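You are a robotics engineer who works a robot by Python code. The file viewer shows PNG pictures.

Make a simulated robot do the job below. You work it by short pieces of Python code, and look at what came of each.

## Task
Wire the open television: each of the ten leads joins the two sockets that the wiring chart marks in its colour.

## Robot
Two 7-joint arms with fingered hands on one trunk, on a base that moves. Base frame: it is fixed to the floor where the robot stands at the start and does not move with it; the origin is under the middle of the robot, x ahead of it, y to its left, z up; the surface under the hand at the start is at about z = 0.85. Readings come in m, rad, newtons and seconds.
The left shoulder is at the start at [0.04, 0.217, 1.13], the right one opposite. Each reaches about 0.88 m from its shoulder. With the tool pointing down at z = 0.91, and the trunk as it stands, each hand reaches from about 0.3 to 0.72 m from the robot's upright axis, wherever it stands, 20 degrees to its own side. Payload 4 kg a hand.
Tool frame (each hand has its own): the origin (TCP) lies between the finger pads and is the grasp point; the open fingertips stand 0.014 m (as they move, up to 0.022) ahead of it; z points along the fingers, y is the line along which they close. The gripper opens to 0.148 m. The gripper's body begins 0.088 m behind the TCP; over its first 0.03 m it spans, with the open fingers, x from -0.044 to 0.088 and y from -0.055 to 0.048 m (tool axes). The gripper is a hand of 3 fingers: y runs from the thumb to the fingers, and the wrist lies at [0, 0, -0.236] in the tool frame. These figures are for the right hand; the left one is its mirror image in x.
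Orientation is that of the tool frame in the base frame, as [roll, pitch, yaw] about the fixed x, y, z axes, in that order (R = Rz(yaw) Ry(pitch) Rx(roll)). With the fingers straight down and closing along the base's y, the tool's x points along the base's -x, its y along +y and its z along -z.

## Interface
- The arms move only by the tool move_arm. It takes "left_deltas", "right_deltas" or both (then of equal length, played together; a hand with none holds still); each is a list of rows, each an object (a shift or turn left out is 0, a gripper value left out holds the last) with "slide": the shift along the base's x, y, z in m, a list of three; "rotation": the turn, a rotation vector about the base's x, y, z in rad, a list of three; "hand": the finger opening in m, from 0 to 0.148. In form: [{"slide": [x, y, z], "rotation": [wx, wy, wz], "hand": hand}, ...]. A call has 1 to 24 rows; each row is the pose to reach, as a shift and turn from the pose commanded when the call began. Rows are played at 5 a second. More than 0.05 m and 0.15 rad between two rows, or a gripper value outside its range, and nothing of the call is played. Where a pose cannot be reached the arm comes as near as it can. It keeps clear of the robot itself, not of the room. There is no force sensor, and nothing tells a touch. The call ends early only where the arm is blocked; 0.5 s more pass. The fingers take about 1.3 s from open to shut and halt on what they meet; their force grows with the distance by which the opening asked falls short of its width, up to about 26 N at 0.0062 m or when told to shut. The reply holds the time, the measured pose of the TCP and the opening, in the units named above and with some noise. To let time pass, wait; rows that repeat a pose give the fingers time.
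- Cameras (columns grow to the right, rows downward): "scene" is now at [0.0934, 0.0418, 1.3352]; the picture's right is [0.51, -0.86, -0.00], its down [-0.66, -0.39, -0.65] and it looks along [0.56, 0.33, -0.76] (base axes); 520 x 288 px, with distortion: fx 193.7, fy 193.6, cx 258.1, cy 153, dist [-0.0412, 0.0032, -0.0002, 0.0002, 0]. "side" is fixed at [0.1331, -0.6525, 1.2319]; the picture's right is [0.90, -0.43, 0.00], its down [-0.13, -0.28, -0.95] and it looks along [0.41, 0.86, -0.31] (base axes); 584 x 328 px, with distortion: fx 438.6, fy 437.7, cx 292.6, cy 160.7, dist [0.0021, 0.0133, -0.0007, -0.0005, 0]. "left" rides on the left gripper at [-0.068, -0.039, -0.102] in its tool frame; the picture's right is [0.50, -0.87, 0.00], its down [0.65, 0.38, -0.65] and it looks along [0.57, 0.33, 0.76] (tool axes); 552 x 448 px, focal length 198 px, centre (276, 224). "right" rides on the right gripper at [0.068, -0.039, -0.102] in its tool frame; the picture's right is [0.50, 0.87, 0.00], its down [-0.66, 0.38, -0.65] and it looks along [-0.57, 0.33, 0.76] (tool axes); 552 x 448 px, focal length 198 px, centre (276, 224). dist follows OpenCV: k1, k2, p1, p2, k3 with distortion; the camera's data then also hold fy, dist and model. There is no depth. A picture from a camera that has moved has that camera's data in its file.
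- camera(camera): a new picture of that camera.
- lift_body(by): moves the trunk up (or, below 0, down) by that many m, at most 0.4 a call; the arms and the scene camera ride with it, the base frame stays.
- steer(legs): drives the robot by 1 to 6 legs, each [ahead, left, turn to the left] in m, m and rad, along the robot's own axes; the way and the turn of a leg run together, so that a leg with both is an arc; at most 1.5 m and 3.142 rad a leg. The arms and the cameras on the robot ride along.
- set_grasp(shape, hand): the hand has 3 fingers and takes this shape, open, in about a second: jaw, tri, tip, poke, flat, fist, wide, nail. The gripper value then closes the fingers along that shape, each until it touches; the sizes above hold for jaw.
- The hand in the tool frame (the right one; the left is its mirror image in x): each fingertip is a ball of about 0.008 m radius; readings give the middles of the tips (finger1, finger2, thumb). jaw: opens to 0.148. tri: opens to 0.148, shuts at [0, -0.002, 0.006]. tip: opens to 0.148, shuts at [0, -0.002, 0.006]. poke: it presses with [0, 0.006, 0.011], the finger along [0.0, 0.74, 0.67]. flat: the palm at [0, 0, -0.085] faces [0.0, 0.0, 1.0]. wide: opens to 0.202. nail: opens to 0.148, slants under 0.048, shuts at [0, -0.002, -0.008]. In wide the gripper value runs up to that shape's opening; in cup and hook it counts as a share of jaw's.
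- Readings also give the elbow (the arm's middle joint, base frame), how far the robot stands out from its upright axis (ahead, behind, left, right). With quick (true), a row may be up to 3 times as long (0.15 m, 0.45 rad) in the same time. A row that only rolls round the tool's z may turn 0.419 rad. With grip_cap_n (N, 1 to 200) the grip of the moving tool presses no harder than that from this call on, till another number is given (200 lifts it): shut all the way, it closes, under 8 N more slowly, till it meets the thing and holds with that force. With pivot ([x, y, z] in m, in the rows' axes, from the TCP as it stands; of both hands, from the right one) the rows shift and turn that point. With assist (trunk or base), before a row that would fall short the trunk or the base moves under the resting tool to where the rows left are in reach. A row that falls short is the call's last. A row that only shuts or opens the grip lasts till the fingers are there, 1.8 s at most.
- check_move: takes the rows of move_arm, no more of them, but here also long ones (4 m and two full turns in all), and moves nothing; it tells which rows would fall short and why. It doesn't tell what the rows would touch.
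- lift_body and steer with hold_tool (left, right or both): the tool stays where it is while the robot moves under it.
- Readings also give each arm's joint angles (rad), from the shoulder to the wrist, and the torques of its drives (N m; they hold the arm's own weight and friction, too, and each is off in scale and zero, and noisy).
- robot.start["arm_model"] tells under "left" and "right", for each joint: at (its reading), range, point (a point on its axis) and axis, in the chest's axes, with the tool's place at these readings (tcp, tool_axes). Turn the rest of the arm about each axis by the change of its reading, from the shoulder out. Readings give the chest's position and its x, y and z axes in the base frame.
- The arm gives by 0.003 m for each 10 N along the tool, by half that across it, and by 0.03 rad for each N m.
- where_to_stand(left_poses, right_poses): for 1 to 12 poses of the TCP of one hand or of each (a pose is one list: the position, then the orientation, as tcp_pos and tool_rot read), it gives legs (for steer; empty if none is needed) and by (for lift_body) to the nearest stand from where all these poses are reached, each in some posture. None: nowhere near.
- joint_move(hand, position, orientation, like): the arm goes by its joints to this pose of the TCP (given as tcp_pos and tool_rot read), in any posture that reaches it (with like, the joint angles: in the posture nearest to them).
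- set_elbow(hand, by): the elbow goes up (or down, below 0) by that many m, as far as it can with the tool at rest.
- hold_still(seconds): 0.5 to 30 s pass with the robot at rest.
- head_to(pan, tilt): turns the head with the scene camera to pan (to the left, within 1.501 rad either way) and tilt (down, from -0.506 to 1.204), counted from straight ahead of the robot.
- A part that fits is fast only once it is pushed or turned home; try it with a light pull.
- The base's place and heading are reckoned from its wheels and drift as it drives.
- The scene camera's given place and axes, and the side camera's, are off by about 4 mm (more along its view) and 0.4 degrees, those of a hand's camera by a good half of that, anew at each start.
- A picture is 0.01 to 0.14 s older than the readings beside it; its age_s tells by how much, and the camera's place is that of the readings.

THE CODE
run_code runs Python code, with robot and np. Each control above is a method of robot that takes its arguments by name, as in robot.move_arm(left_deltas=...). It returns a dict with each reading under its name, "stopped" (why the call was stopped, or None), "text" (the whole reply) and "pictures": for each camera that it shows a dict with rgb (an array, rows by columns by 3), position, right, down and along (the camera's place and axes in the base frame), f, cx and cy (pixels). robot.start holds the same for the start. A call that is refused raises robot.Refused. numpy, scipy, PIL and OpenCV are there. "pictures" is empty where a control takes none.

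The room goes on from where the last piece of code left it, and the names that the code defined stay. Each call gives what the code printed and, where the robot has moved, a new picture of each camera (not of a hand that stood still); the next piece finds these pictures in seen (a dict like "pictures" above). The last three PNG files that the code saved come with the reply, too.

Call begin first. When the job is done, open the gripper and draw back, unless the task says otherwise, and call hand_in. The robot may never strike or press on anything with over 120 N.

Request:
begin()

```text
The code runs in /workdir/runs/start0.
clock: 0.0
left_tcp_pos: [0.3678, 0.2637, 1.1248]
left_tool_rot: [-3.139, -0.001, -3.141]
left_width: 0.1478
left_shape: jaw
left_fingertips: [[-0.0716, 0.0411, 0.0069], [0.0709, 0.0413, 0.005], [-0.0002, -0.0822, 0.006]]
left_joint angles: [2.126, 0.935, -1.475, 2.016, -1.95, 2.429, -1.311]
left_joint torques: [10.9, -4.26, 4.76, -2.66, 0.01, 0.03, 0.0]
left_elbow: [0.2422, 0.4926, 1.2579]
right_tcp_pos: [0.5213, -0.0085, 1.094]
right_tool_rot: [3.14, -0.002, 3.141]
right_width: 0.1481
right_shape: jaw
right_fingertips: [[0.0705, 0.0413, 0.0055], [-0.0711, 0.0403, 0.0055], [-0.0001, -0.0811, 0.0062]]
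right_joint angles: [2.005, 0.155, -1.628, 1.258, -1.89, 2.114, 1.963]
right_joint torques: [24.93, 1.42, 6.58, -3.49, 0.13, 0.17, 0.05]
right_elbow: [0.3707, -0.2413, 1.2842]
trunk travel left (down, up): [-0.3, 0.206]
robot x, y, heading: [-0.0024, 0.002, 0.001]
stands out: [0.604, 0.276, 0.562, 0.309]
chest position: [0.0049, 0.0022, 1.1282]
chest axes: [[1.0, 0.0, -0.0044], [0.0, 1.0, -0.0013], [0.0044, 0.0013, 1.0]]
head pan, tilt: [0.536, 0.86]
at 0 s; pictures: scene, right, left, side
```

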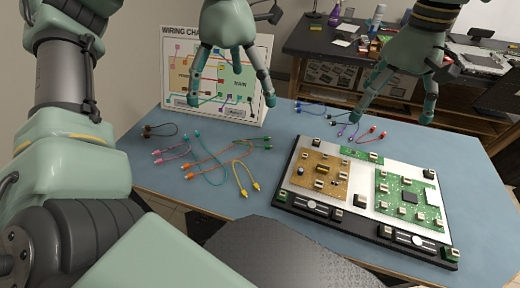

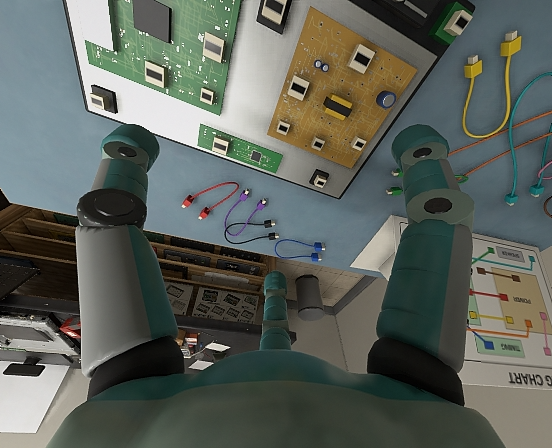

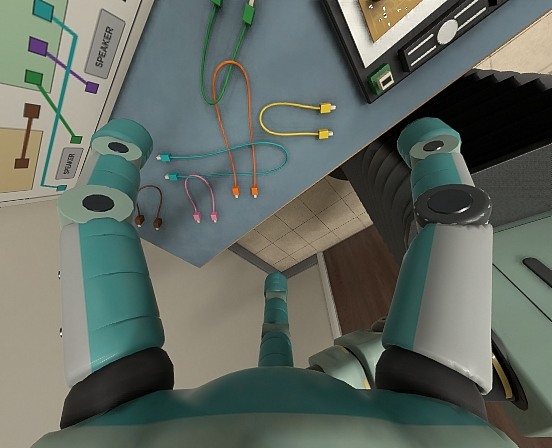

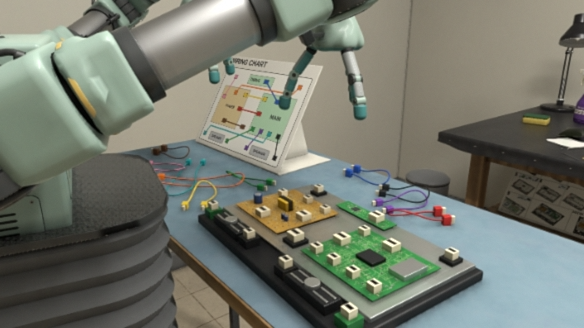

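```python
import numpy as np, cv2, json, time
from PIL import Image
from scipy.spatial.transform import Rotation as Rot
S=robot.start
print(S.keys())
for k,p in S['pictures'].items():
    print(k,{kk:(vv if kk!='rgb' else vv.shape) for kk,vv in p.items()})
print(S['arm_model'])
def save(p,name,scale=2,box=None):
    im=p['rgb'] if isinstance(p,dict) else p
    if box is not None:
        x0,y0,x1,y1=box; im=im[y0:y1,x0:x1]
    im=cv2.resize(np.ascontiguousarray(im),None,fx=scale,fy=scale,interpolation=cv2.INTER_CUBIC)
    Image.fromarray(im).save(name)
save(S['pictures']['scene'],'a.png',3)
save(S['pictures']['side'],'b.png',3)
save(S['pictures']['right'],'c.png',3)
print([m for m in dir(robot) if not m.startswith('_')])
```

```text
dict_keys(['stopped', 'text', 'clock', 'left_tcp_pos', 'left_tool_rot', 'left_width', 'left_shape', 'left_fingertips', 'left_joint angles', 'left_joint torques', 'left_elbow', 'right_tcp_pos', 'right_tool_rot', 'right_width', 'right_shape', 'right_fingertips', 'right_joint angles', 'right_joint torques', 'right_elbow', 'trunk travel left (down, up)', 'robot x, y, heading', 'stands out', 'chest position', 'chest axes', 'head pan, tilt', 'pictures', 'arm_model'])
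scene {'position': array([0.0934, 0.0418, 1.3352]), 'right': array([ 0.5099, -0.8602, -0.0011]), 'down': array([-0.6555, -0.3877, -0.6481]), 'along': array([ 0.5571,  0.3312, -0.7616]), 'f': 193.7, 'cx': 258.1, 'cy': 153.0, 'fy': 193.6, 'dist': array([-0.0412,  0.0032, -0.0002,  0.0002,  0.    ]), 'model': 'radial', 'age_s': 0.044, 'rgb': (288, 520, 3)}
right {'position': array([ 0.4546, -0.0467,  1.1956]), 'right': array([-0.4997,  0.8662,  0.0012]), 'down': array([0.6574, 0.3783, 0.6518]), 'along': array([ 0.5641,  0.3265, -0.7584]), 'f': 198.4, 'cx': 276.0, 'cy': 224.0, 'age_s': 0.034, 'rgb': (448, 552, 3)}
left {'position': array([0.4373, 0.2255, 1.227 ]), 'right': array([-0.4985, -0.8669,  0.0014]), 'down': array([-0.6553,  0.3779,  0.654 ]), 'along': array([-0.5675,  0.3251, -0.7565]), 'f': 198.4, 'cx': 276.0, 'cy': 224.0, 'age_s': 0.048, 'rgb': (448, 552, 3)}
side {'position': array([ 0.1331, -0.6525,  1.2319]), 'right': array([ 0.9007, -0.4343,  0.    ]), 'down': array([-0.1332, -0.2763, -0.9518]), 'along': array([ 0.4134,  0.8573, -0.3067]), 'f': 438.6, 'cx': 292.6, 'cy': 160.7, 'fy': 437.7, 'dist': array([ 0.0021,  0.0133, -0.0007, -0.0005,  0.    ]), 'model': 'radial', 'age_s': 0.049, 'rgb': (328, 584, 3)}
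{'left': {'at': [2.12651, 0.93497, -1.47568, 2.01638, -1.94883, 2.42932, -1.31057], 'range': [[-1.15192, 2.96706], [-0.40143, 2.56563], [-2.56563, 2.56563], [0.03491, 2.51327], [-2.86234, 2.86234], [-2.86234, 2.86234], [-3.00197, 3.00197]], 'point': [[0.035, 0.1449, 0.0012], [0.035, 0.215, 0.0013], [0.0902, 0.3032, 0.036], [0.2377, 0.491, 0.1321], [0.2905, 0.4268, 0.1756], [0.3566, 0.2605, 0.236], [0.357, 0.2605, 0.181]], 'axis': [[0.0, -1.0, -0.0013], [-0.5313, -0.0011, 0.8472], [-0.5031, -0.8042, -0.3166], [0.5937, -0.0554, -0.8028], [-0.3499, 0.8806, -0.3195], [0.2184, 0.8368, 0.502], [-0.007, -0.0003, 1.0]], 'slides': [False, False, False, False, False, False, False], 'tcp': [0.3583, 0.2606, 0.0003], 'tool_axes': [[-1.0, -0.0011, -0.007], [-0.0011, 1.0, 0.0003], [0.007, 0.0003, -1.0]]}, 'right': {'at': [2.00608, 0.15586, -1.62909, 1.25873, -1.89072, 2.11447, 1.96419], 'range': [[-1.15192, 2.96706], [-0.40143, 2.56563], [-2.56563, 2.56563], [0.03491, 2.51327], [-2.86234, 2.86234], [-2.86234, 2.86234], [-3.00197, 3.00197]], 'point': [[0.035, -0.1479, 0.0008], [0.035, -0.2181, 0.0007], [0.133, -0.2351, 0.0467], [0.3665, -0.2453, 0.1546], [0.4289, -0.1797, 0.1792], [0.5104, -0.0114, 0.2062], [0.5108, -0.0113, 0.1512]], 'axis': [[0.0, -1.0, -0.0013], [0.4257, 0.0012, -0.9049], [0.8939, -0.1557, 0.4203], [-0.4168, 0.0564, 0.9073], [0.4315, 0.8907, 0.1428], [-0.3283, 0.8009, -0.5008], [0.0073, 0.0022, -1.0]], 'slides': [False, False, False, False, False, False, False], 'tcp': [0.5121, -0.0109, -0.0295], 'tool_axes': [[-1.0, -0.0001, -0.0073], [-0.0001, 1.0, 0.0022], [0.0073, 0.0022, -1.0]]}}
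['Refused', 'start']
at 0 s; pictures: a.png, b.png, c.png
```

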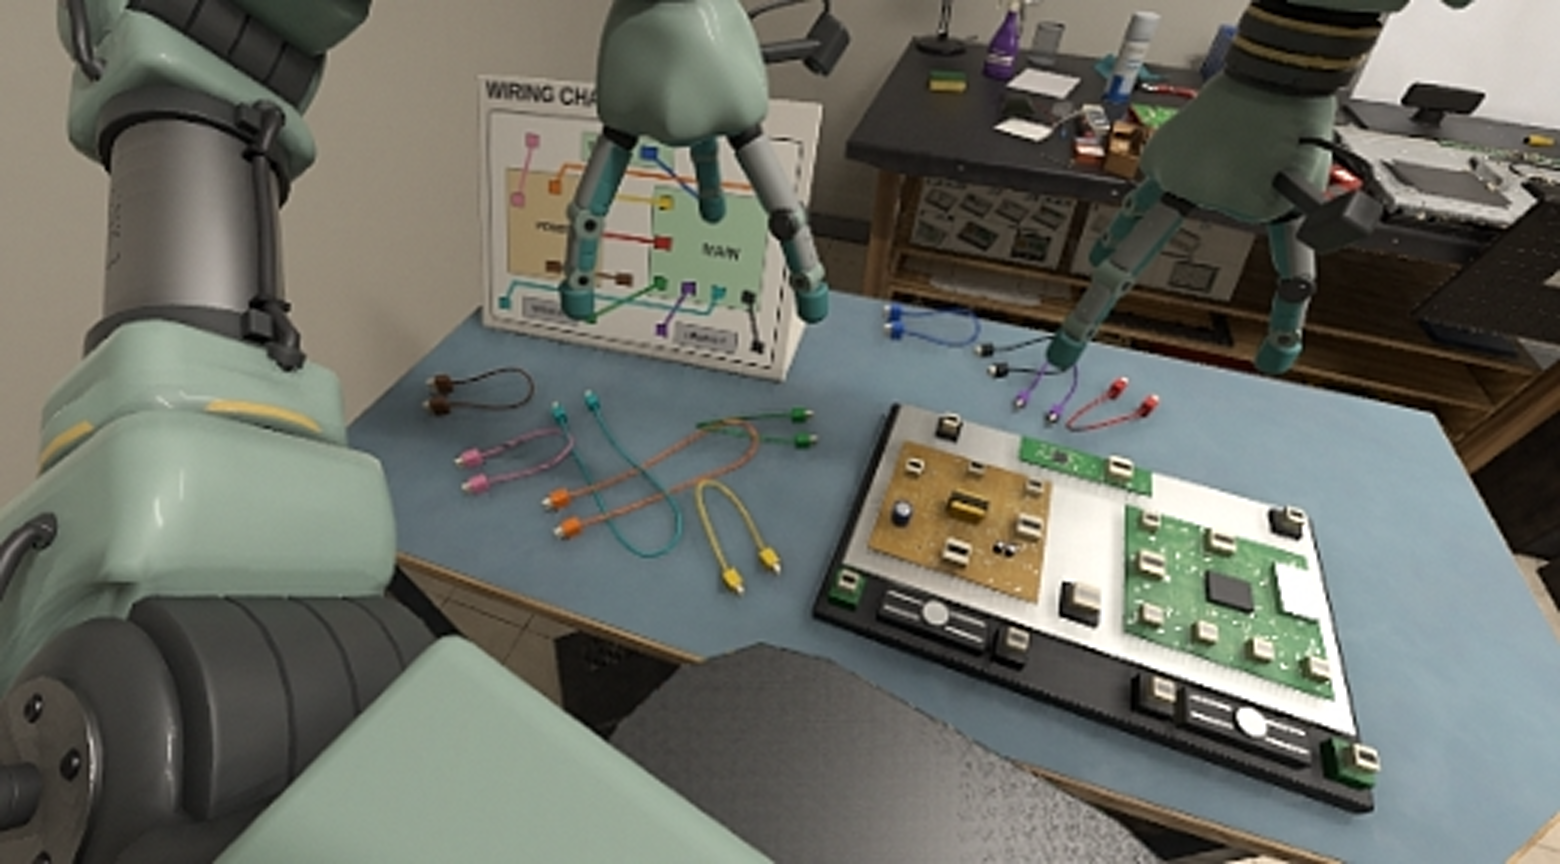

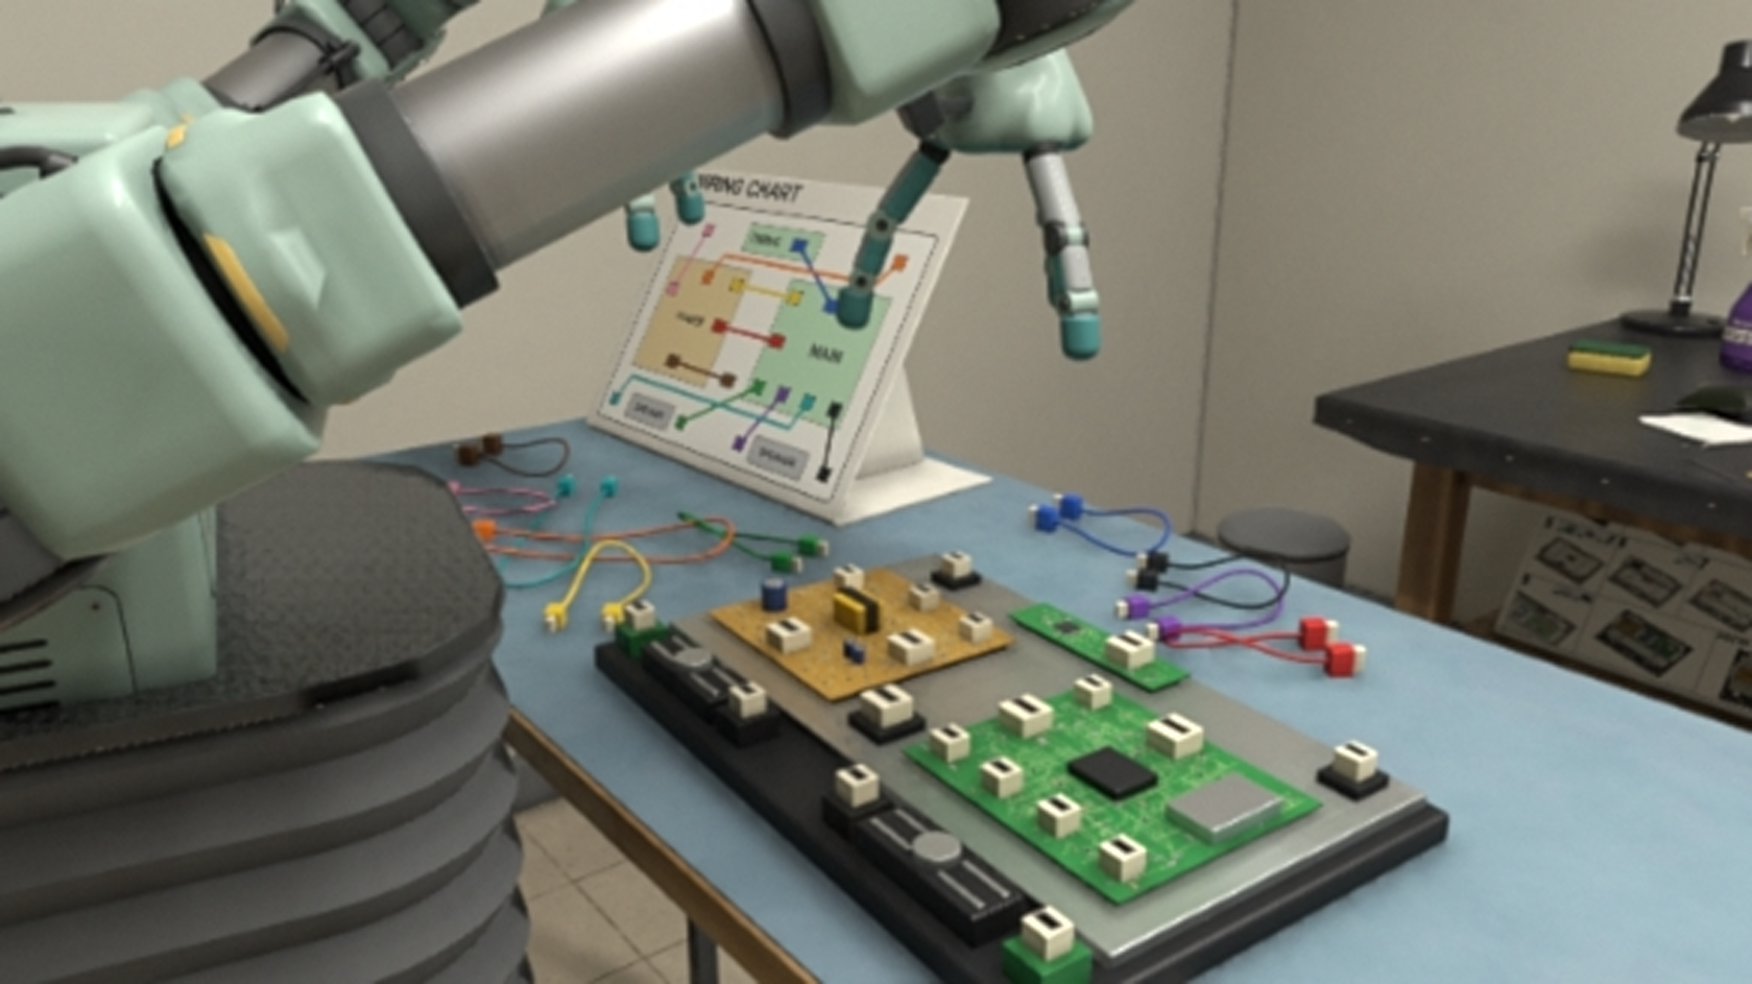

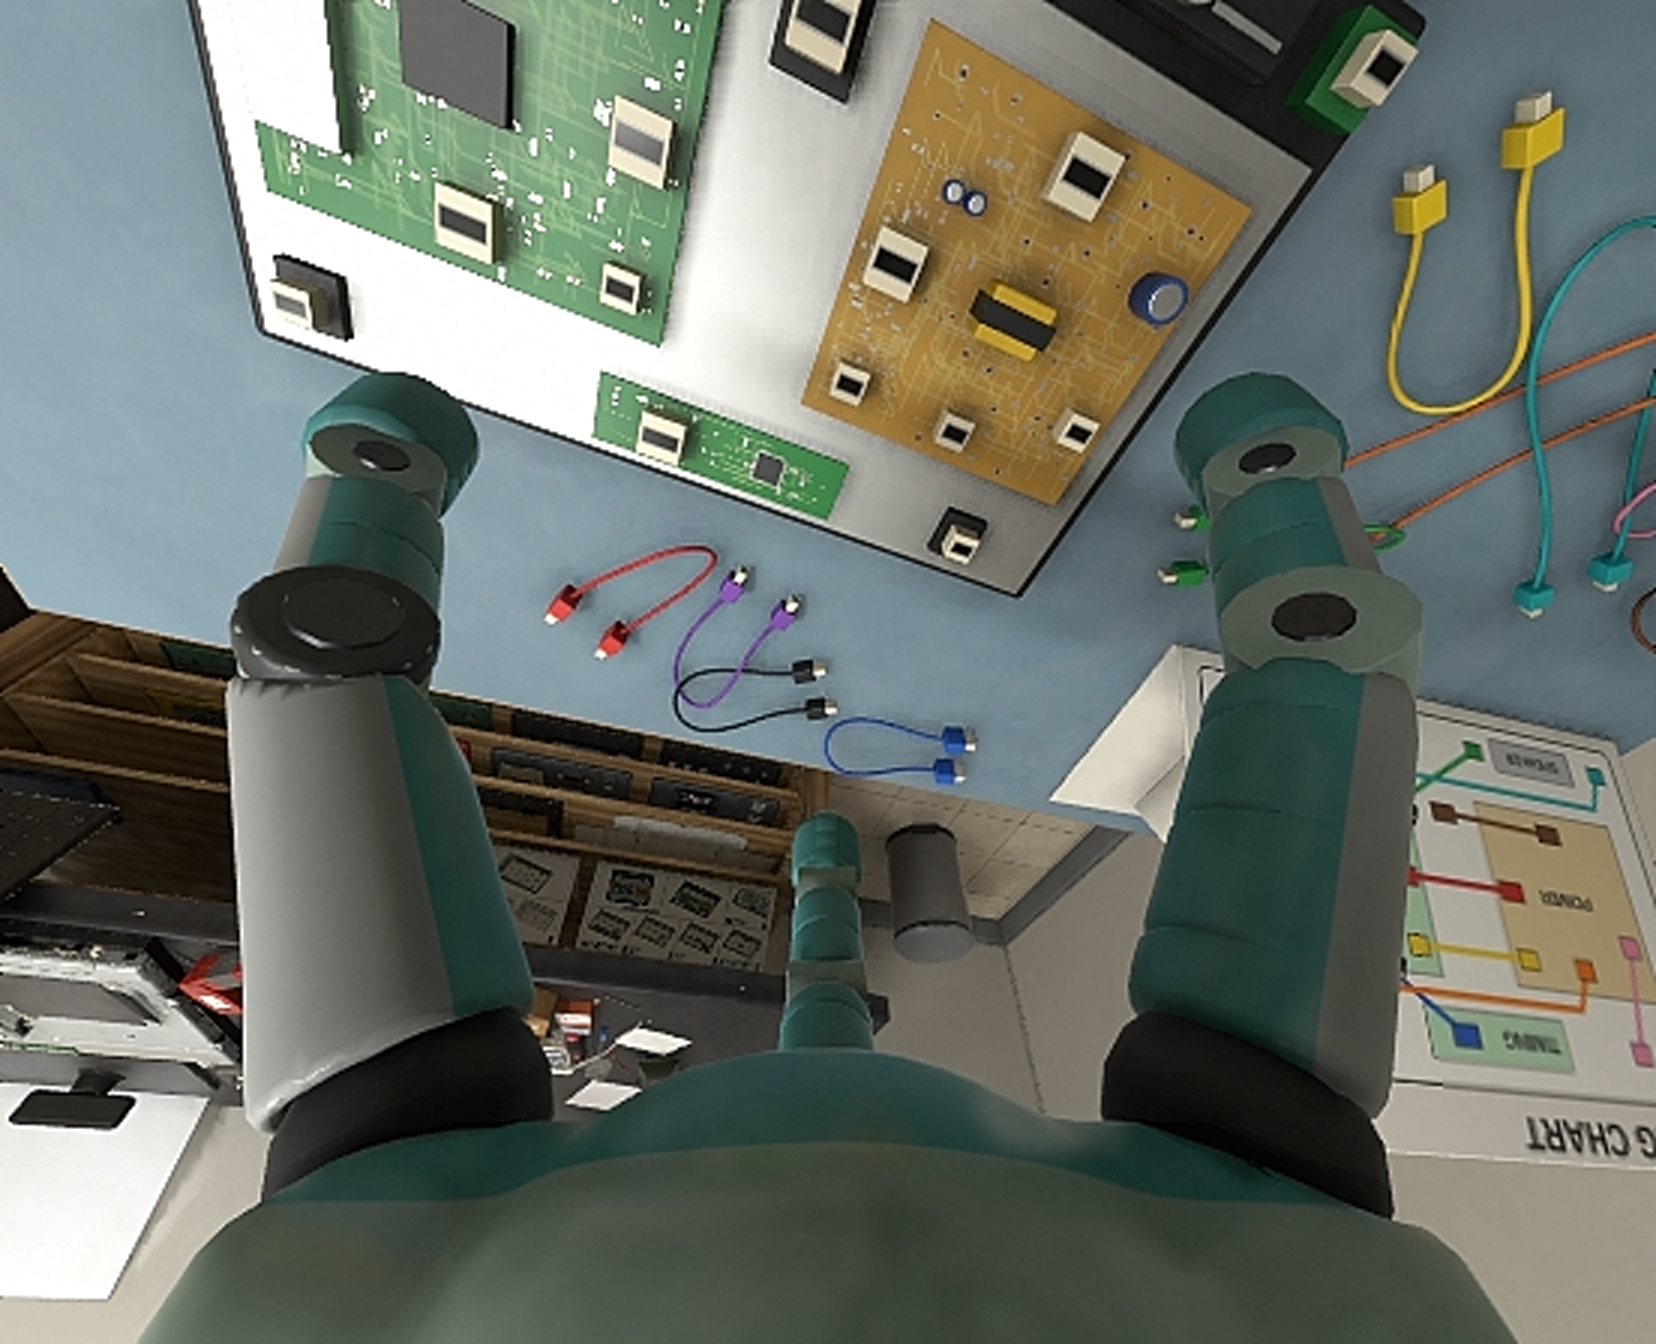

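```python
def camR(p): return np.stack([p['right'],p['down'],p['along']],1)
def proj(p,X):
    X=np.atleast_2d(np.asarray(X,float)); c=(X-p['position'])@camR(p)
    x=c[:,0]/c[:,2]; y=c[:,1]/c[:,2]
    if 'dist' in p:
        k1,k2,p1,p2,k3=p['dist']; r2=x*x+y*y; rad=1+k1*r2+k2*r2*r2+k3*r2**3
        x,y=x*rad+2*p1*x*y+p2*(r2+2*x*x), y*rad+p1*(r2+2*y*y)+2*p2*x*y
    uv=np.stack([p['cx']+p['f']*x,p['cy']+p.get('fy',p['f'])*y],1)
    uv[c[:,2]<=0.005]=-1e4
    return uv
def ray(p,u,v):
    K=np.array([[p['f'],0,p['cx']],[0,p.get('fy',p['f']),p['cy']],[0,0,1]])
    if 'dist' in p:
        x,y=cv2.undistortPoints(np.array([[[u,v]]],float),K,p['dist'])[0,0]
    else: x,y=(u-p['cx'])/p['f'],(v-p['cy'])/p['f']
    d=camR(p)@np.array([x,y,1.]); return d/np.linalg.norm(d)
def onz(p,u,v,z):
    d=ray(p,u,v); return p['position']+d*(z-p['position'][2])/d[2]
def tri(obs):
    A=np.zeros((3,3)); b=np.zeros(3)
    for p,u,v in obs:
        d=ray(p,u,v); M=np.eye(3)-np.outer(d,d); A+=M; b+=M@p['position']
    X=np.linalg.solve(A,b)
    return X,[np.round(proj(p,X)[0]-[u,v],1) for p,u,v in obs]
def ortho(p,z,xr,yr,res=0.001):
    # top view: up=+x, left=+y
    xs=np.arange(xr[1],xr[0],-res); ys=np.arange(yr[1],yr[0],-res)
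    XX,YY=np.meshgrid(xs,ys,indexing='ij')
    uv=proj(p,np.stack([XX.ravel(),YY.ravel(),np.full(XX.size,z)],1)).astype(np.float32)
    return cv2.remap(np.ascontiguousarray(p['rgb']),uv[:,0].reshape(XX.shape),uv[:,1].reshape(XX.shape),cv2.INTER_CUBIC)
def grid(im,xr,yr,res,step=0.05):
    im=im.copy()
    for x in np.arange(np.ceil(xr[0]/step)*step,xr[1],step):
        r=int(round((xr[1]-x)/res)); cv2.line(im,(0,r),(12,r),(255,255,0),1); cv2.putText(im,'%.3g'%x,(14,r+4),0,0.4,(255,255,0),1)
        for y in np.arange(np.ceil(yr[0]/step)*step,yr[1],step):
            c=int(round((yr[1]-y)/res)); cv2.drawMarker(im,(c,r),(255,255,0),cv2.MARKER_CROSS,5,1)
    for y in np.arange(np.ceil(yr[0]/step)*step,yr[1],step):
        c=int(round((yr[1]-y)/res)); cv2.putText(im,'%.3g'%round(y,4),(c-14,12),0,0.4,(255,255,0),1)
    return im
P=S['pictures']
f=lambda a:(a+0.5)/3-0.5
print('yellow plug',tri([(P['scene'],f(733),f(578)),(P['right'],f(1533),f(138)),(P['left'],323,135)]))
print('red plug',tri([(P['scene'],f(1149),f(405)),(P['right'],f(563),f(602)),(P['side'],f(1340),f(660))]))
print('sock',tri([(P['scene'],f(1221),f(538)),(P['right'],f(463),f(226)),(P['side'],f(1175),f(725))]))
print('sock',tri([(P['scene'],f(848),f(578)),(P['right'],f(1385),f(68)),(P['side'],f(637),f(607))]))
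xr=(0.1,0.95); yr=(-0.45,0.85)
Image.fromarray(grid(ortho(P['scene'],0.83,xr,yr),xr,yr,0.001)).save('a.png')
```

```text
yellow plug (array([0.29942665, 0.20851752, 0.85811935]), [array([0.4, 0.3]), array([0.4, 0.7]), array([-0.2,  0.3])])
red plug (array([ 0.7343006 , -0.08851002,  0.86478273]), [array([-0.1, -0. ]), array([ 0.1, -0.2]), array([ 0.2, -0.2])])
sock (array([ 0.54254521, -0.16319471,  0.89757563]), [array([ 0.2, -0.9]), array([ 0.7, -1.7]), array([0.4, 0.7])])
sock (array([0.33251142, 0.11260986, 0.89725337]), [array([ 0. , -0.1]), array([ 2.9, -1.5]), array([1. , 0.6])])
at 0 s; pictures: a.png
```

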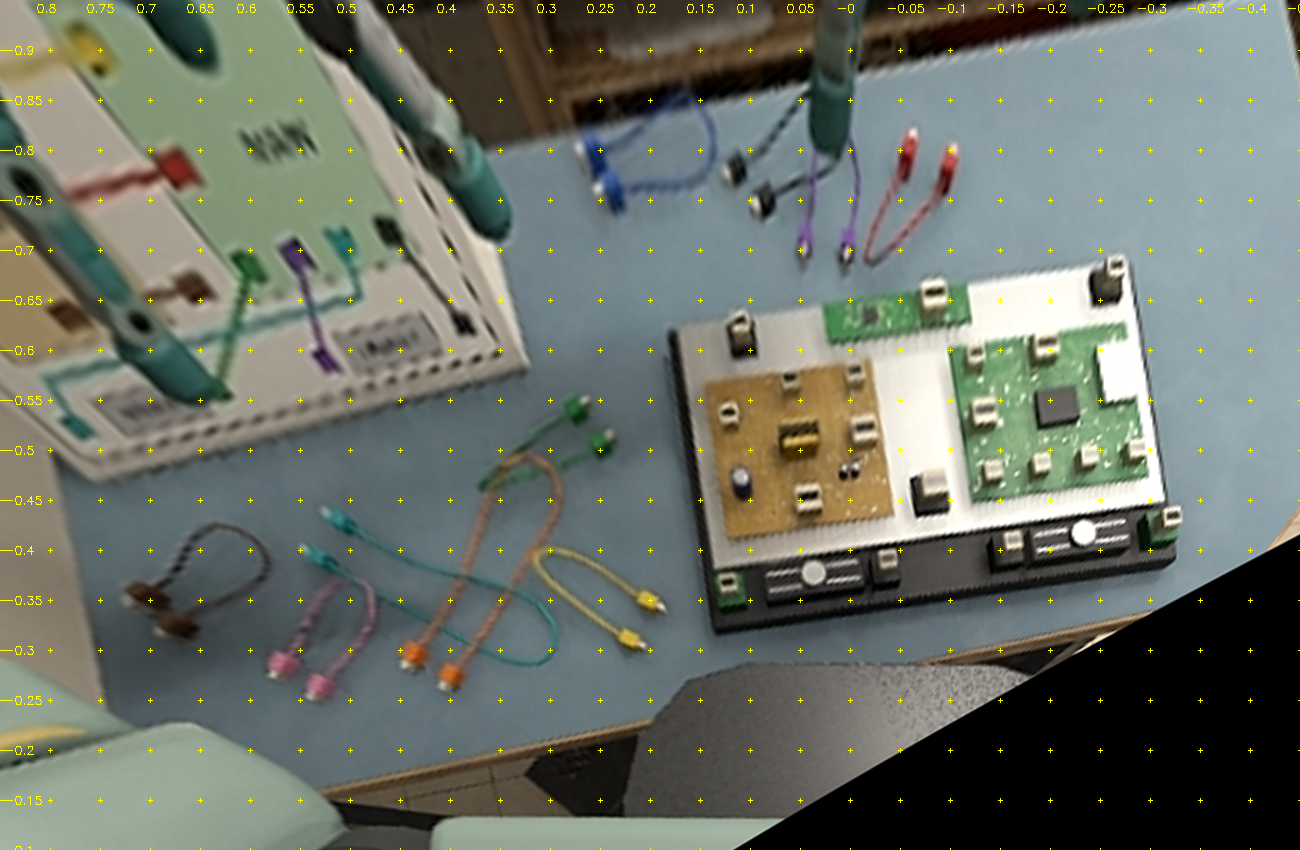

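```python
np.set_printoptions(precision=4,suppress=True,linewidth=160)
ST={'r':S}
def upd(r):
    ST['r']=r
    if r.get('stopped'): print('STOPPED:',r['stopped'])
    return r
def pose(h,r=None):
    r=r or ST['r']
    return np.array(r[h+'_tcp_pos']),Rot.from_euler('xyz',r[h+'_tool_rot']).as_matrix()
def grip(h,w,n=1,**kw):
    return upd(robot.move_arm(**{h+'_deltas':[{'hand':float(w)}]*n},**kw))
for shape in ['jaw','tri','tip','nail']:
    r=upd(robot.set_grasp(shape=shape,hand='right'))
    print(shape,r['right_width'],r['right_fingertips'])
    for w in [0.06,0.04,0.03,0.02,0.01,0.0]:
        r=grip('right',w)
        print('  ',w,r['right_width'],r['right_fingertips'])
        if w==0.02:
            PIC=globals().setdefault('PIC',{}); PIC[shape]=(r['pictures'].get('right') or robot.camera(camera='right')['pictures']['right'])
print(r['text'])
Image.fromarray(np.vstack([np.hstack([PIC['jaw']['rgb'],PIC['tri']['rgb']]),np.hstack([PIC['tip']['rgb'],PIC['nail']['rgb']])])).save('a.png')
```

```text
jaw 0.1481 [[0.0705, 0.0413, 0.0055], [-0.0711, 0.0403, 0.0055], [-0.0001, -0.0811, 0.0062]]
   0.06 0.0594 [[0.0334, 0.0198, 0.0056], [-0.0332, 0.0183, 0.0057], [0.0002, -0.038, 0.0065]]
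   0.04 0.0422 [[0.024, 0.0134, 0.0042], [-0.0235, 0.0139, 0.0051], [0.0, -0.0279, 0.0052]]
   0.03 0.0282 [[0.0154, 0.0084, 0.0039], [-0.0157, 0.0084, 0.0047], [-0.0003, -0.0187, 0.0053]]
   0.02 0.0196 [[0.0129, 0.0076, 0.0043], [-0.013, 0.0068, 0.004], [-0.0001, -0.0144, 0.005]]
   0.01 0.011 [[0.0113, 0.0055, 0.0052], [-0.01, 0.0054, 0.0052], [-0.0002, -0.0138, 0.0057]]
   0.0 0.0 [[0.0049, 0.0037, 0.0066], [-0.0049, 0.0042, 0.0065], [0.0007, -0.0048, 0.0061]]
tri 0.1373 [[0.0673, 0.0394, 0.0084], [-0.0671, 0.0389, 0.0082], [0.0, -0.0774, 0.0067]]
   0.06 0.0572 [[0.0326, 0.0183, 0.0059], [-0.0324, 0.018, 0.0059], [-0.0004, -0.0381, 0.0059]]
   0.04 0.0405 [[0.0238, 0.0139, 0.0046], [-0.0242, 0.0141, 0.005], [0.0, -0.0272, 0.0059]]
   0.03 0.0294 [[0.0182, 0.0108, 0.0053], [-0.0188, 0.0107, 0.0062], [-0.0005, -0.0217, 0.0063]]
   0.02 0.0199 [[0.0141, 0.0086, 0.0055], [-0.0146, 0.0076, 0.0045], [0.0001, -0.0167, 0.0052]]
   0.01 0.0099 [[0.0111, 0.0058, 0.0063], [-0.0108, 0.0064, 0.0054], [0.0, -0.0129, 0.0065]]
   0.0 0.0001 [[0.005, 0.0027, 0.0047], [-0.0054, 0.0032, 0.0044], [0.0005, -0.0056, 0.0052]]
tip 0.1381 [[0.0673, 0.0391, 0.0064], [-0.067, 0.0393, 0.0077], [-0.0002, -0.0802, 0.0072]]
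   0.06 0.0594 [[0.0331, 0.0196, 0.0062], [-0.0331, 0.0194, 0.0061], [-0.0005, -0.0377, 0.0058]]
   0.04 0.0395 [[0.0234, 0.0143, 0.0061], [-0.0245, 0.0139, 0.006], [-0.0005, -0.0285, 0.0058]]
   0.03 0.0279 [[0.017, 0.0087, 0.0042], [-0.0167, 0.0087, 0.0045], [-0.0005, -0.0195, 0.0056]]
   0.02 0.0208 [[0.0138, 0.0079, 0.0055], [-0.0145, 0.0076, 0.0053], [-0.0002, -0.0172, 0.0053]]
   0.01 0.009 [[0.0097, 0.0058, 0.0054], [-0.0101, 0.0069, 0.006], [0.0009, -0.0134, 0.006]]
   0.0 0.0002 [[0.0051, 0.0032, 0.0062], [-0.0048, 0.0035, 0.0063], [-0.0006, -0.0061, 0.0045]]
nail 0.1394 [[0.0663, 0.0386, 0.009], [-0.0662, 0.0388, 0.0077], [-0.0006, -0.0776, 0.0081]]
   0.06 0.0585 [[0.032, 0.0192, -0.0008], [-0.0326, 0.0185, -0.0005], [-0.0005, -0.0377, -0.0005]]
   0.04 0.0393 [[0.0231, 0.0133, -0.0088], [-0.0223, 0.0129, -0.0093], [-0.0007, -0.028, -0.0093]]
   0.03 0.028 [[0.0192, 0.0117, -0.0095], [-0.0193, 0.0115, -0.0093], [-0.0001, -0.0229, -0.0086]]
   0.02 0.0171 [[0.0117, 0.0071, -0.0103], [-0.0114, 0.0074, -0.0095], [-0.0004, -0.0165, -0.0084]]
   0.01 0.0087 [[0.0088, 0.0054, -0.0094], [-0.0091, 0.005, -0.0105], [-0.0002, -0.0108, -0.0088]]
   0.0 0.0002 [[0.005, 0.0043, -0.0098], [-0.0054, 0.0028, -0.0087], [-0.0009, -0.0048, -0.009]]
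clock: 36.7
left_tcp_pos: [0.3673, 0.2639, 1.1244]
left_tool_rot: [-3.137, -0.003, -3.141]
left_width: 0.1478
left_shape: jaw
left_fingertips: [[-0.0716, 0.0411, 0.0069], [0.0709, 0.0413, 0.005], [-0.0002, -0.0822, 0.006]]
left_joint angles: [2.126, 0.937, -1.475, 2.018, -1.948, 2.429, -1.311]
left_joint torques: [10.78, -4.26, 4.79, -2.68, 0.0, 0.02, -0.02]
left_elbow: [0.2422, 0.4926, 1.2579]
right_tcp_pos: [0.5203, -0.0085, 1.0954]
right_tool_rot: [-3.141, -0.002, 3.141]
right_width: 0.0002
right_shape: nail
right_fingertips: [[0.005, 0.0043, -0.0098], [-0.0054, 0.0028, -0.0087], [-0.0009, -0.0048, -0.009]]
right_joint angles: [2.009, 0.159, -1.628, 1.265, -1.888, 2.117, 1.967]
right_joint torques: [24.24, 1.56, 6.51, -3.63, 0.09, 0.2, 0.09]
right_elbow: [0.3732, -0.2428, 1.2847]
right joints allow a turn about the tool's z of: [1.047, -4.887]
trunk travel left (down, up): [-0.3, 0.206]
robot x, y, heading: [-0.0024, 0.002, 0.001]
stands out: [0.578, 0.276, 0.562, 0.31]
chest position: [0.0049, 0.0022, 1.1282]
chest axes: [[1.0, 0.0, -0.0044], [0.0, 1.0, -0.0013], [0.0044, 0.0013, 1.0]]
head pan, tilt: [0.536, 0.86]
at 37 s; pictures: scene, right, side, a.png
```

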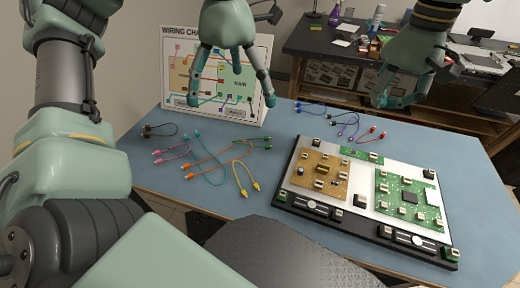

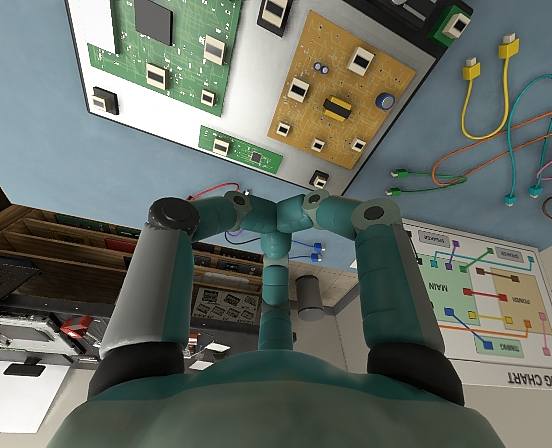

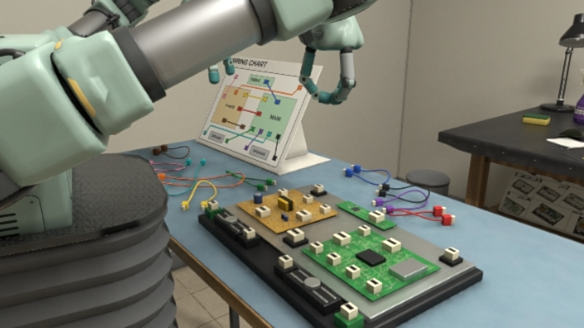

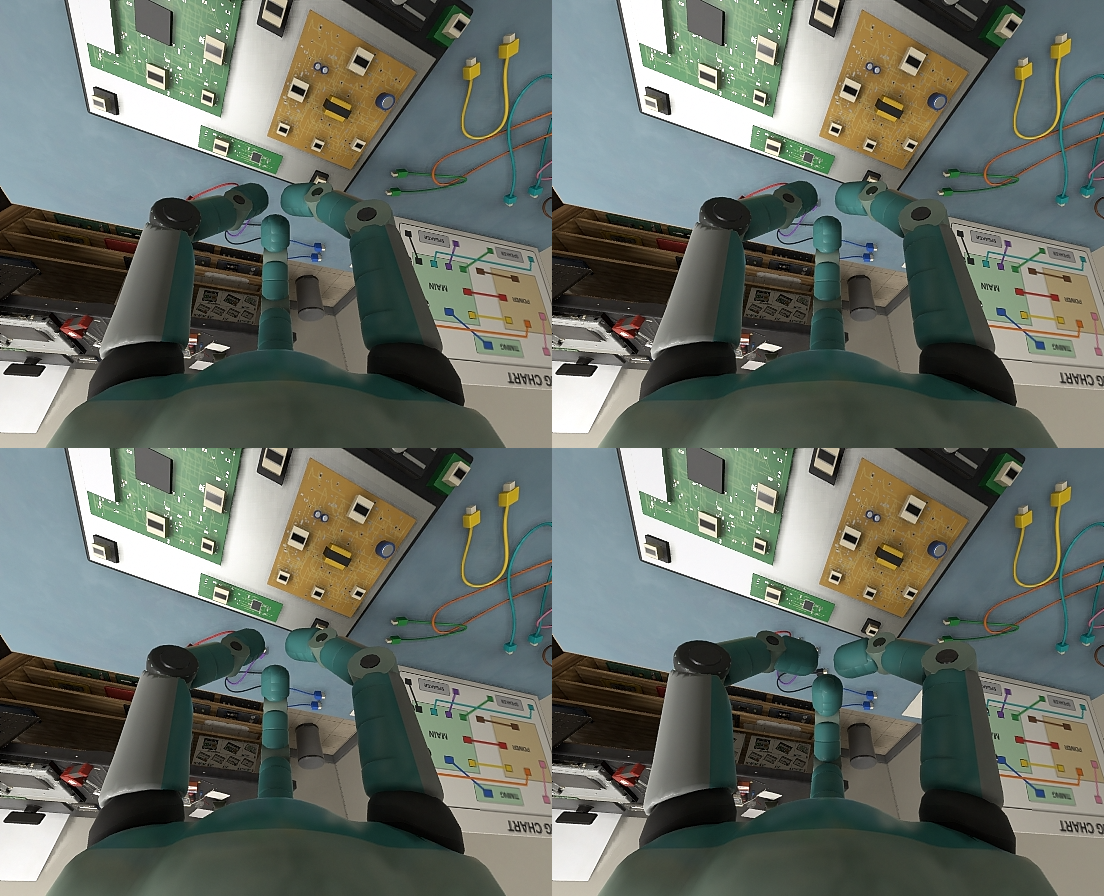

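```python
CMD={h:pose(h) for h in ['left','right']}
def sync(h): CMD[h]=pose(h)
def Rz(a): return Rot.from_euler('z',a,degrees=True).as_matrix()
def Rx(a): return Rot.from_euler('x',a,degrees=True).as_matrix()
def Ry(a): return Rot.from_euler('y',a,degrees=True).as_matrix()
def Rax(ax,a):
    ax=np.array(ax,float); return Rot.from_rotvec(ax/np.linalg.norm(ax)*np.radians(a)).as_matrix()
RD=np.diag([-1.,1,-1])
def rv(R): return Rot.from_matrix(R).as_rotvec()
def interp(p0,R0,p1,R1,step,rstep):
    w=rv(R1@R0.T); n=int(max(1,np.ceil(np.linalg.norm(p1-p0)/step-1e-9),np.ceil(np.linalg.norm(w)/rstep-1e-9)))
    return [(p0+(p1-p0)*(i+1)/n,Rot.from_rotvec(w*(i+1)/n).as_matrix()@R0) for i in range(n)]
def play(h,poses,hand=None,**kw):
    r=None
    for k in range(0,len(poses),24):
        p0,R0=CMD[h]; ch=poses[k:k+24]
        rows=[{'slide':(p-p0).tolist(),'rotation':rv(R@R0.T).tolist()} for p,R in ch]
        if hand is not None:
            for row in rows: row['hand']=float(hand)
        r=upd(robot.move_arm(**{h+'_deltas':rows},**kw))
        CMD[h]=ch[-1]
        pm,Rm=pose(h); e=np.linalg.norm(pm-CMD[h][0]); ea=np.linalg.norm(rv(Rm@CMD[h][1].T))
        short=('short' in r['text'].lower())
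        if r.get('stopped') or short or e>0.012 or ea>0.1:
            print('!! off',h,'err',pm-CMD[h][0],ea); print('\n'.join(l for l in r['text'].split('\n') if ':' not in l[:32] or 'short' in l or 'stop' in l))
            sync(h); r['bad']=True; return r
    return r
def goto(h,p=None,R=None,step=0.03,rstep=0.12,hand=None,**kw):
    p0,R0=CMD[h]; p=p0 if p is None else np.array(p,float); R=R0 if R is None else R
    return play(h,interp(p0,R0,p,R,step,rstep),hand,**kw)
def cam(n): 
    r=robot.camera(camera=n); return r['pictures'][n]
def st(h):
    p,R=pose(h); print(h,'tcp',p,'z',R[:,2],'y',R[:,1],'w',ST['r'][h+'_width'],'q',ST['r'][h+'_joint angles'],'err',(p-CMD[h][0])*1000)
r=goto('left',[0.33,0.22,0.95],RD)
st('left')
LP=[cam('left')]
save(LP[0],'a.png',3)
r=robot.camera(camera='scene'); print(r['text'])
```

```text
left tcp [0.3307 0.2198 0.9505] z [ 0.001   0.0036 -1.    ] y [-0.0016  1.      0.0036] w 0.1478 q [1.656, 0.927, -1.419, 2.435, -2.075, 2.066, -0.745] err [ 0.7 -0.2  0.5]
taken
at 39 s; pictures: scene, left, side, a.png
```

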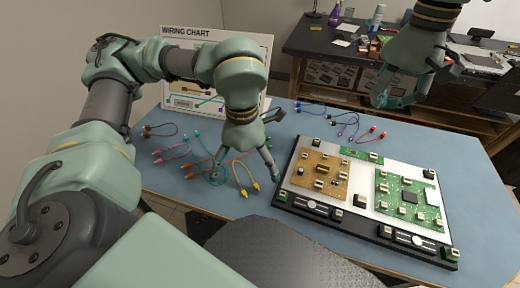

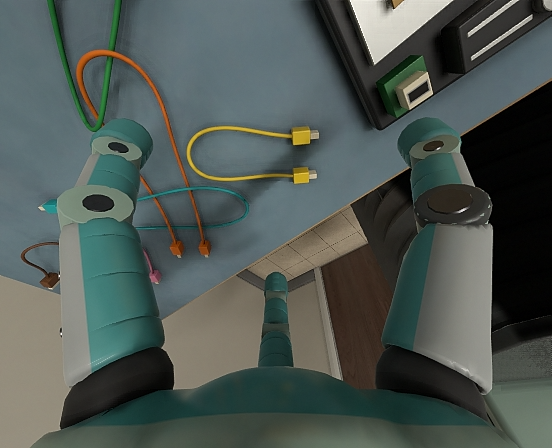

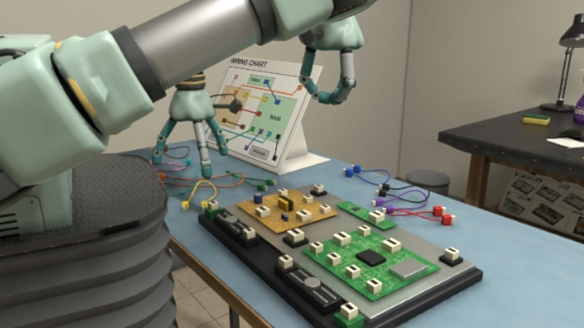

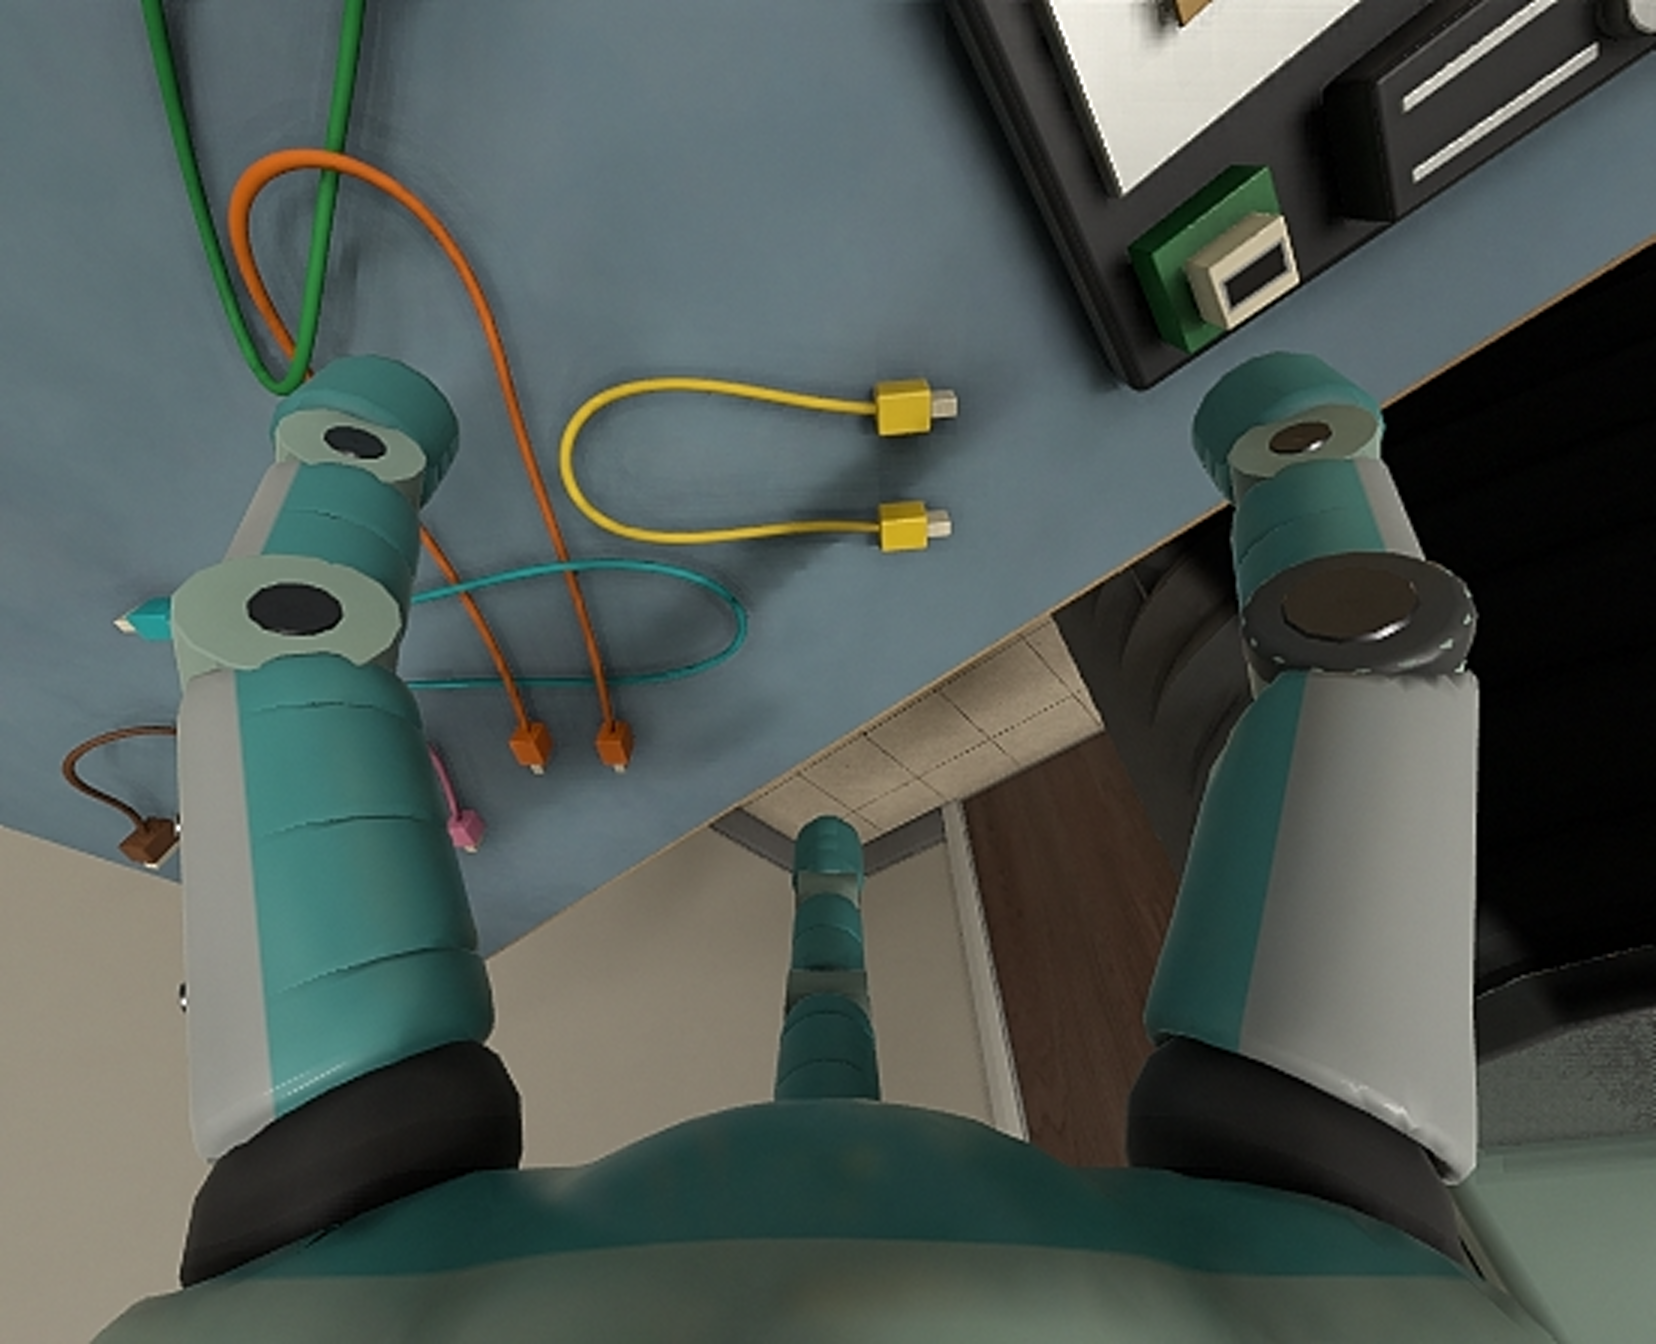

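```python
grip('left',0.06)
for p,yaw in [([0.30,0.24,0.89],0),([0.27,0.22,0.89],0),([0.33,0.25,0.89],-45),([0.33,0.25,0.89],40)]:
    r=goto('left',p,Rz(yaw)@RD); st('left'); LP.append(cam('left'))
def crop(p,X,half=40,scale=6):
    u,v=proj(p,X)[0]
    M=np.array([[scale,0,-(u-half)*scale],[0,scale,-(v-half)*scale]],float)
    return cv2.warpAffine(np.ascontiguousarray(p['rgb']),M,(2*half*scale,2*half*scale),flags=cv2.INTER_CUBIC)
Y0=np.array([0.317,0.2,0.858])
Image.fromarray(np.vstack([np.hstack([crop(LP[1],Y0,65,5),crop(LP[2],Y0,65,5)]),np.hstack([crop(LP[3],Y0,65,5),crop(LP[4],Y0,65,5)])])).save('a.png')
```

```text
!! off left err [ 0.0111 -0.0045  0.0112] 0.004804084456840224
left hand out of reach, approached as far as the arm can: row 3 (row 3: joint 4 at its end (1 is at the shoulder); short by 0.013 m and 0.0 rad)
left joints allow a turn about the tool's z of: [2.443, -4.363]
left tcp [0.3111 0.2355 0.9012] z [-0.004  -0.0026 -1.    ] y [-0.0006  1.     -0.0026] w 0.0599 q [1.534, 1.007, -1.48, 2.522, -2.185, 1.983, -0.707] err [0. 0. 0.]
!! off left err [0.0409 0.0157 0.011 ] 0.004804084456840225
left hand out of reach, approached as far as the arm can: row 1 (row 1: joint 4 at its end (1 is at the shoulder); short by 0.022 m and 0.0 rad)
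left joints allow a turn about the tool's z of: [2.443, -4.189]
left tcp [0.3109 0.2357 0.901 ] z [-0.004  -0.0026 -1.    ] y [-0.0006  1.     -0.0026] w 0.0599 q [1.534, 1.009, -1.48, 2.522, -2.185, 1.983, -0.709] err [0. 0. 0.]
left tcp [0.3253 0.2495 0.8884] z [-0.0045  0.0054 -1.    ] y [0.7051 0.7091 0.0006] w 0.0599 q [1.613, 1.042, -1.63, 2.461, -2.176, 1.876, -1.532] err [-4.7 -0.5 -1.6]
left tcp [0.3275 0.2505 0.8887] z [-0.0024  0.0013 -1.    ] y [-0.6447  0.7645  0.0026] w 0.0599 q [1.419, 1.042, -1.395, 2.461, -2.271, 2.04, -0.141] err [-2.5  0.5 -1.3]
at 48 s; pictures: scene, left, side, a.png
```

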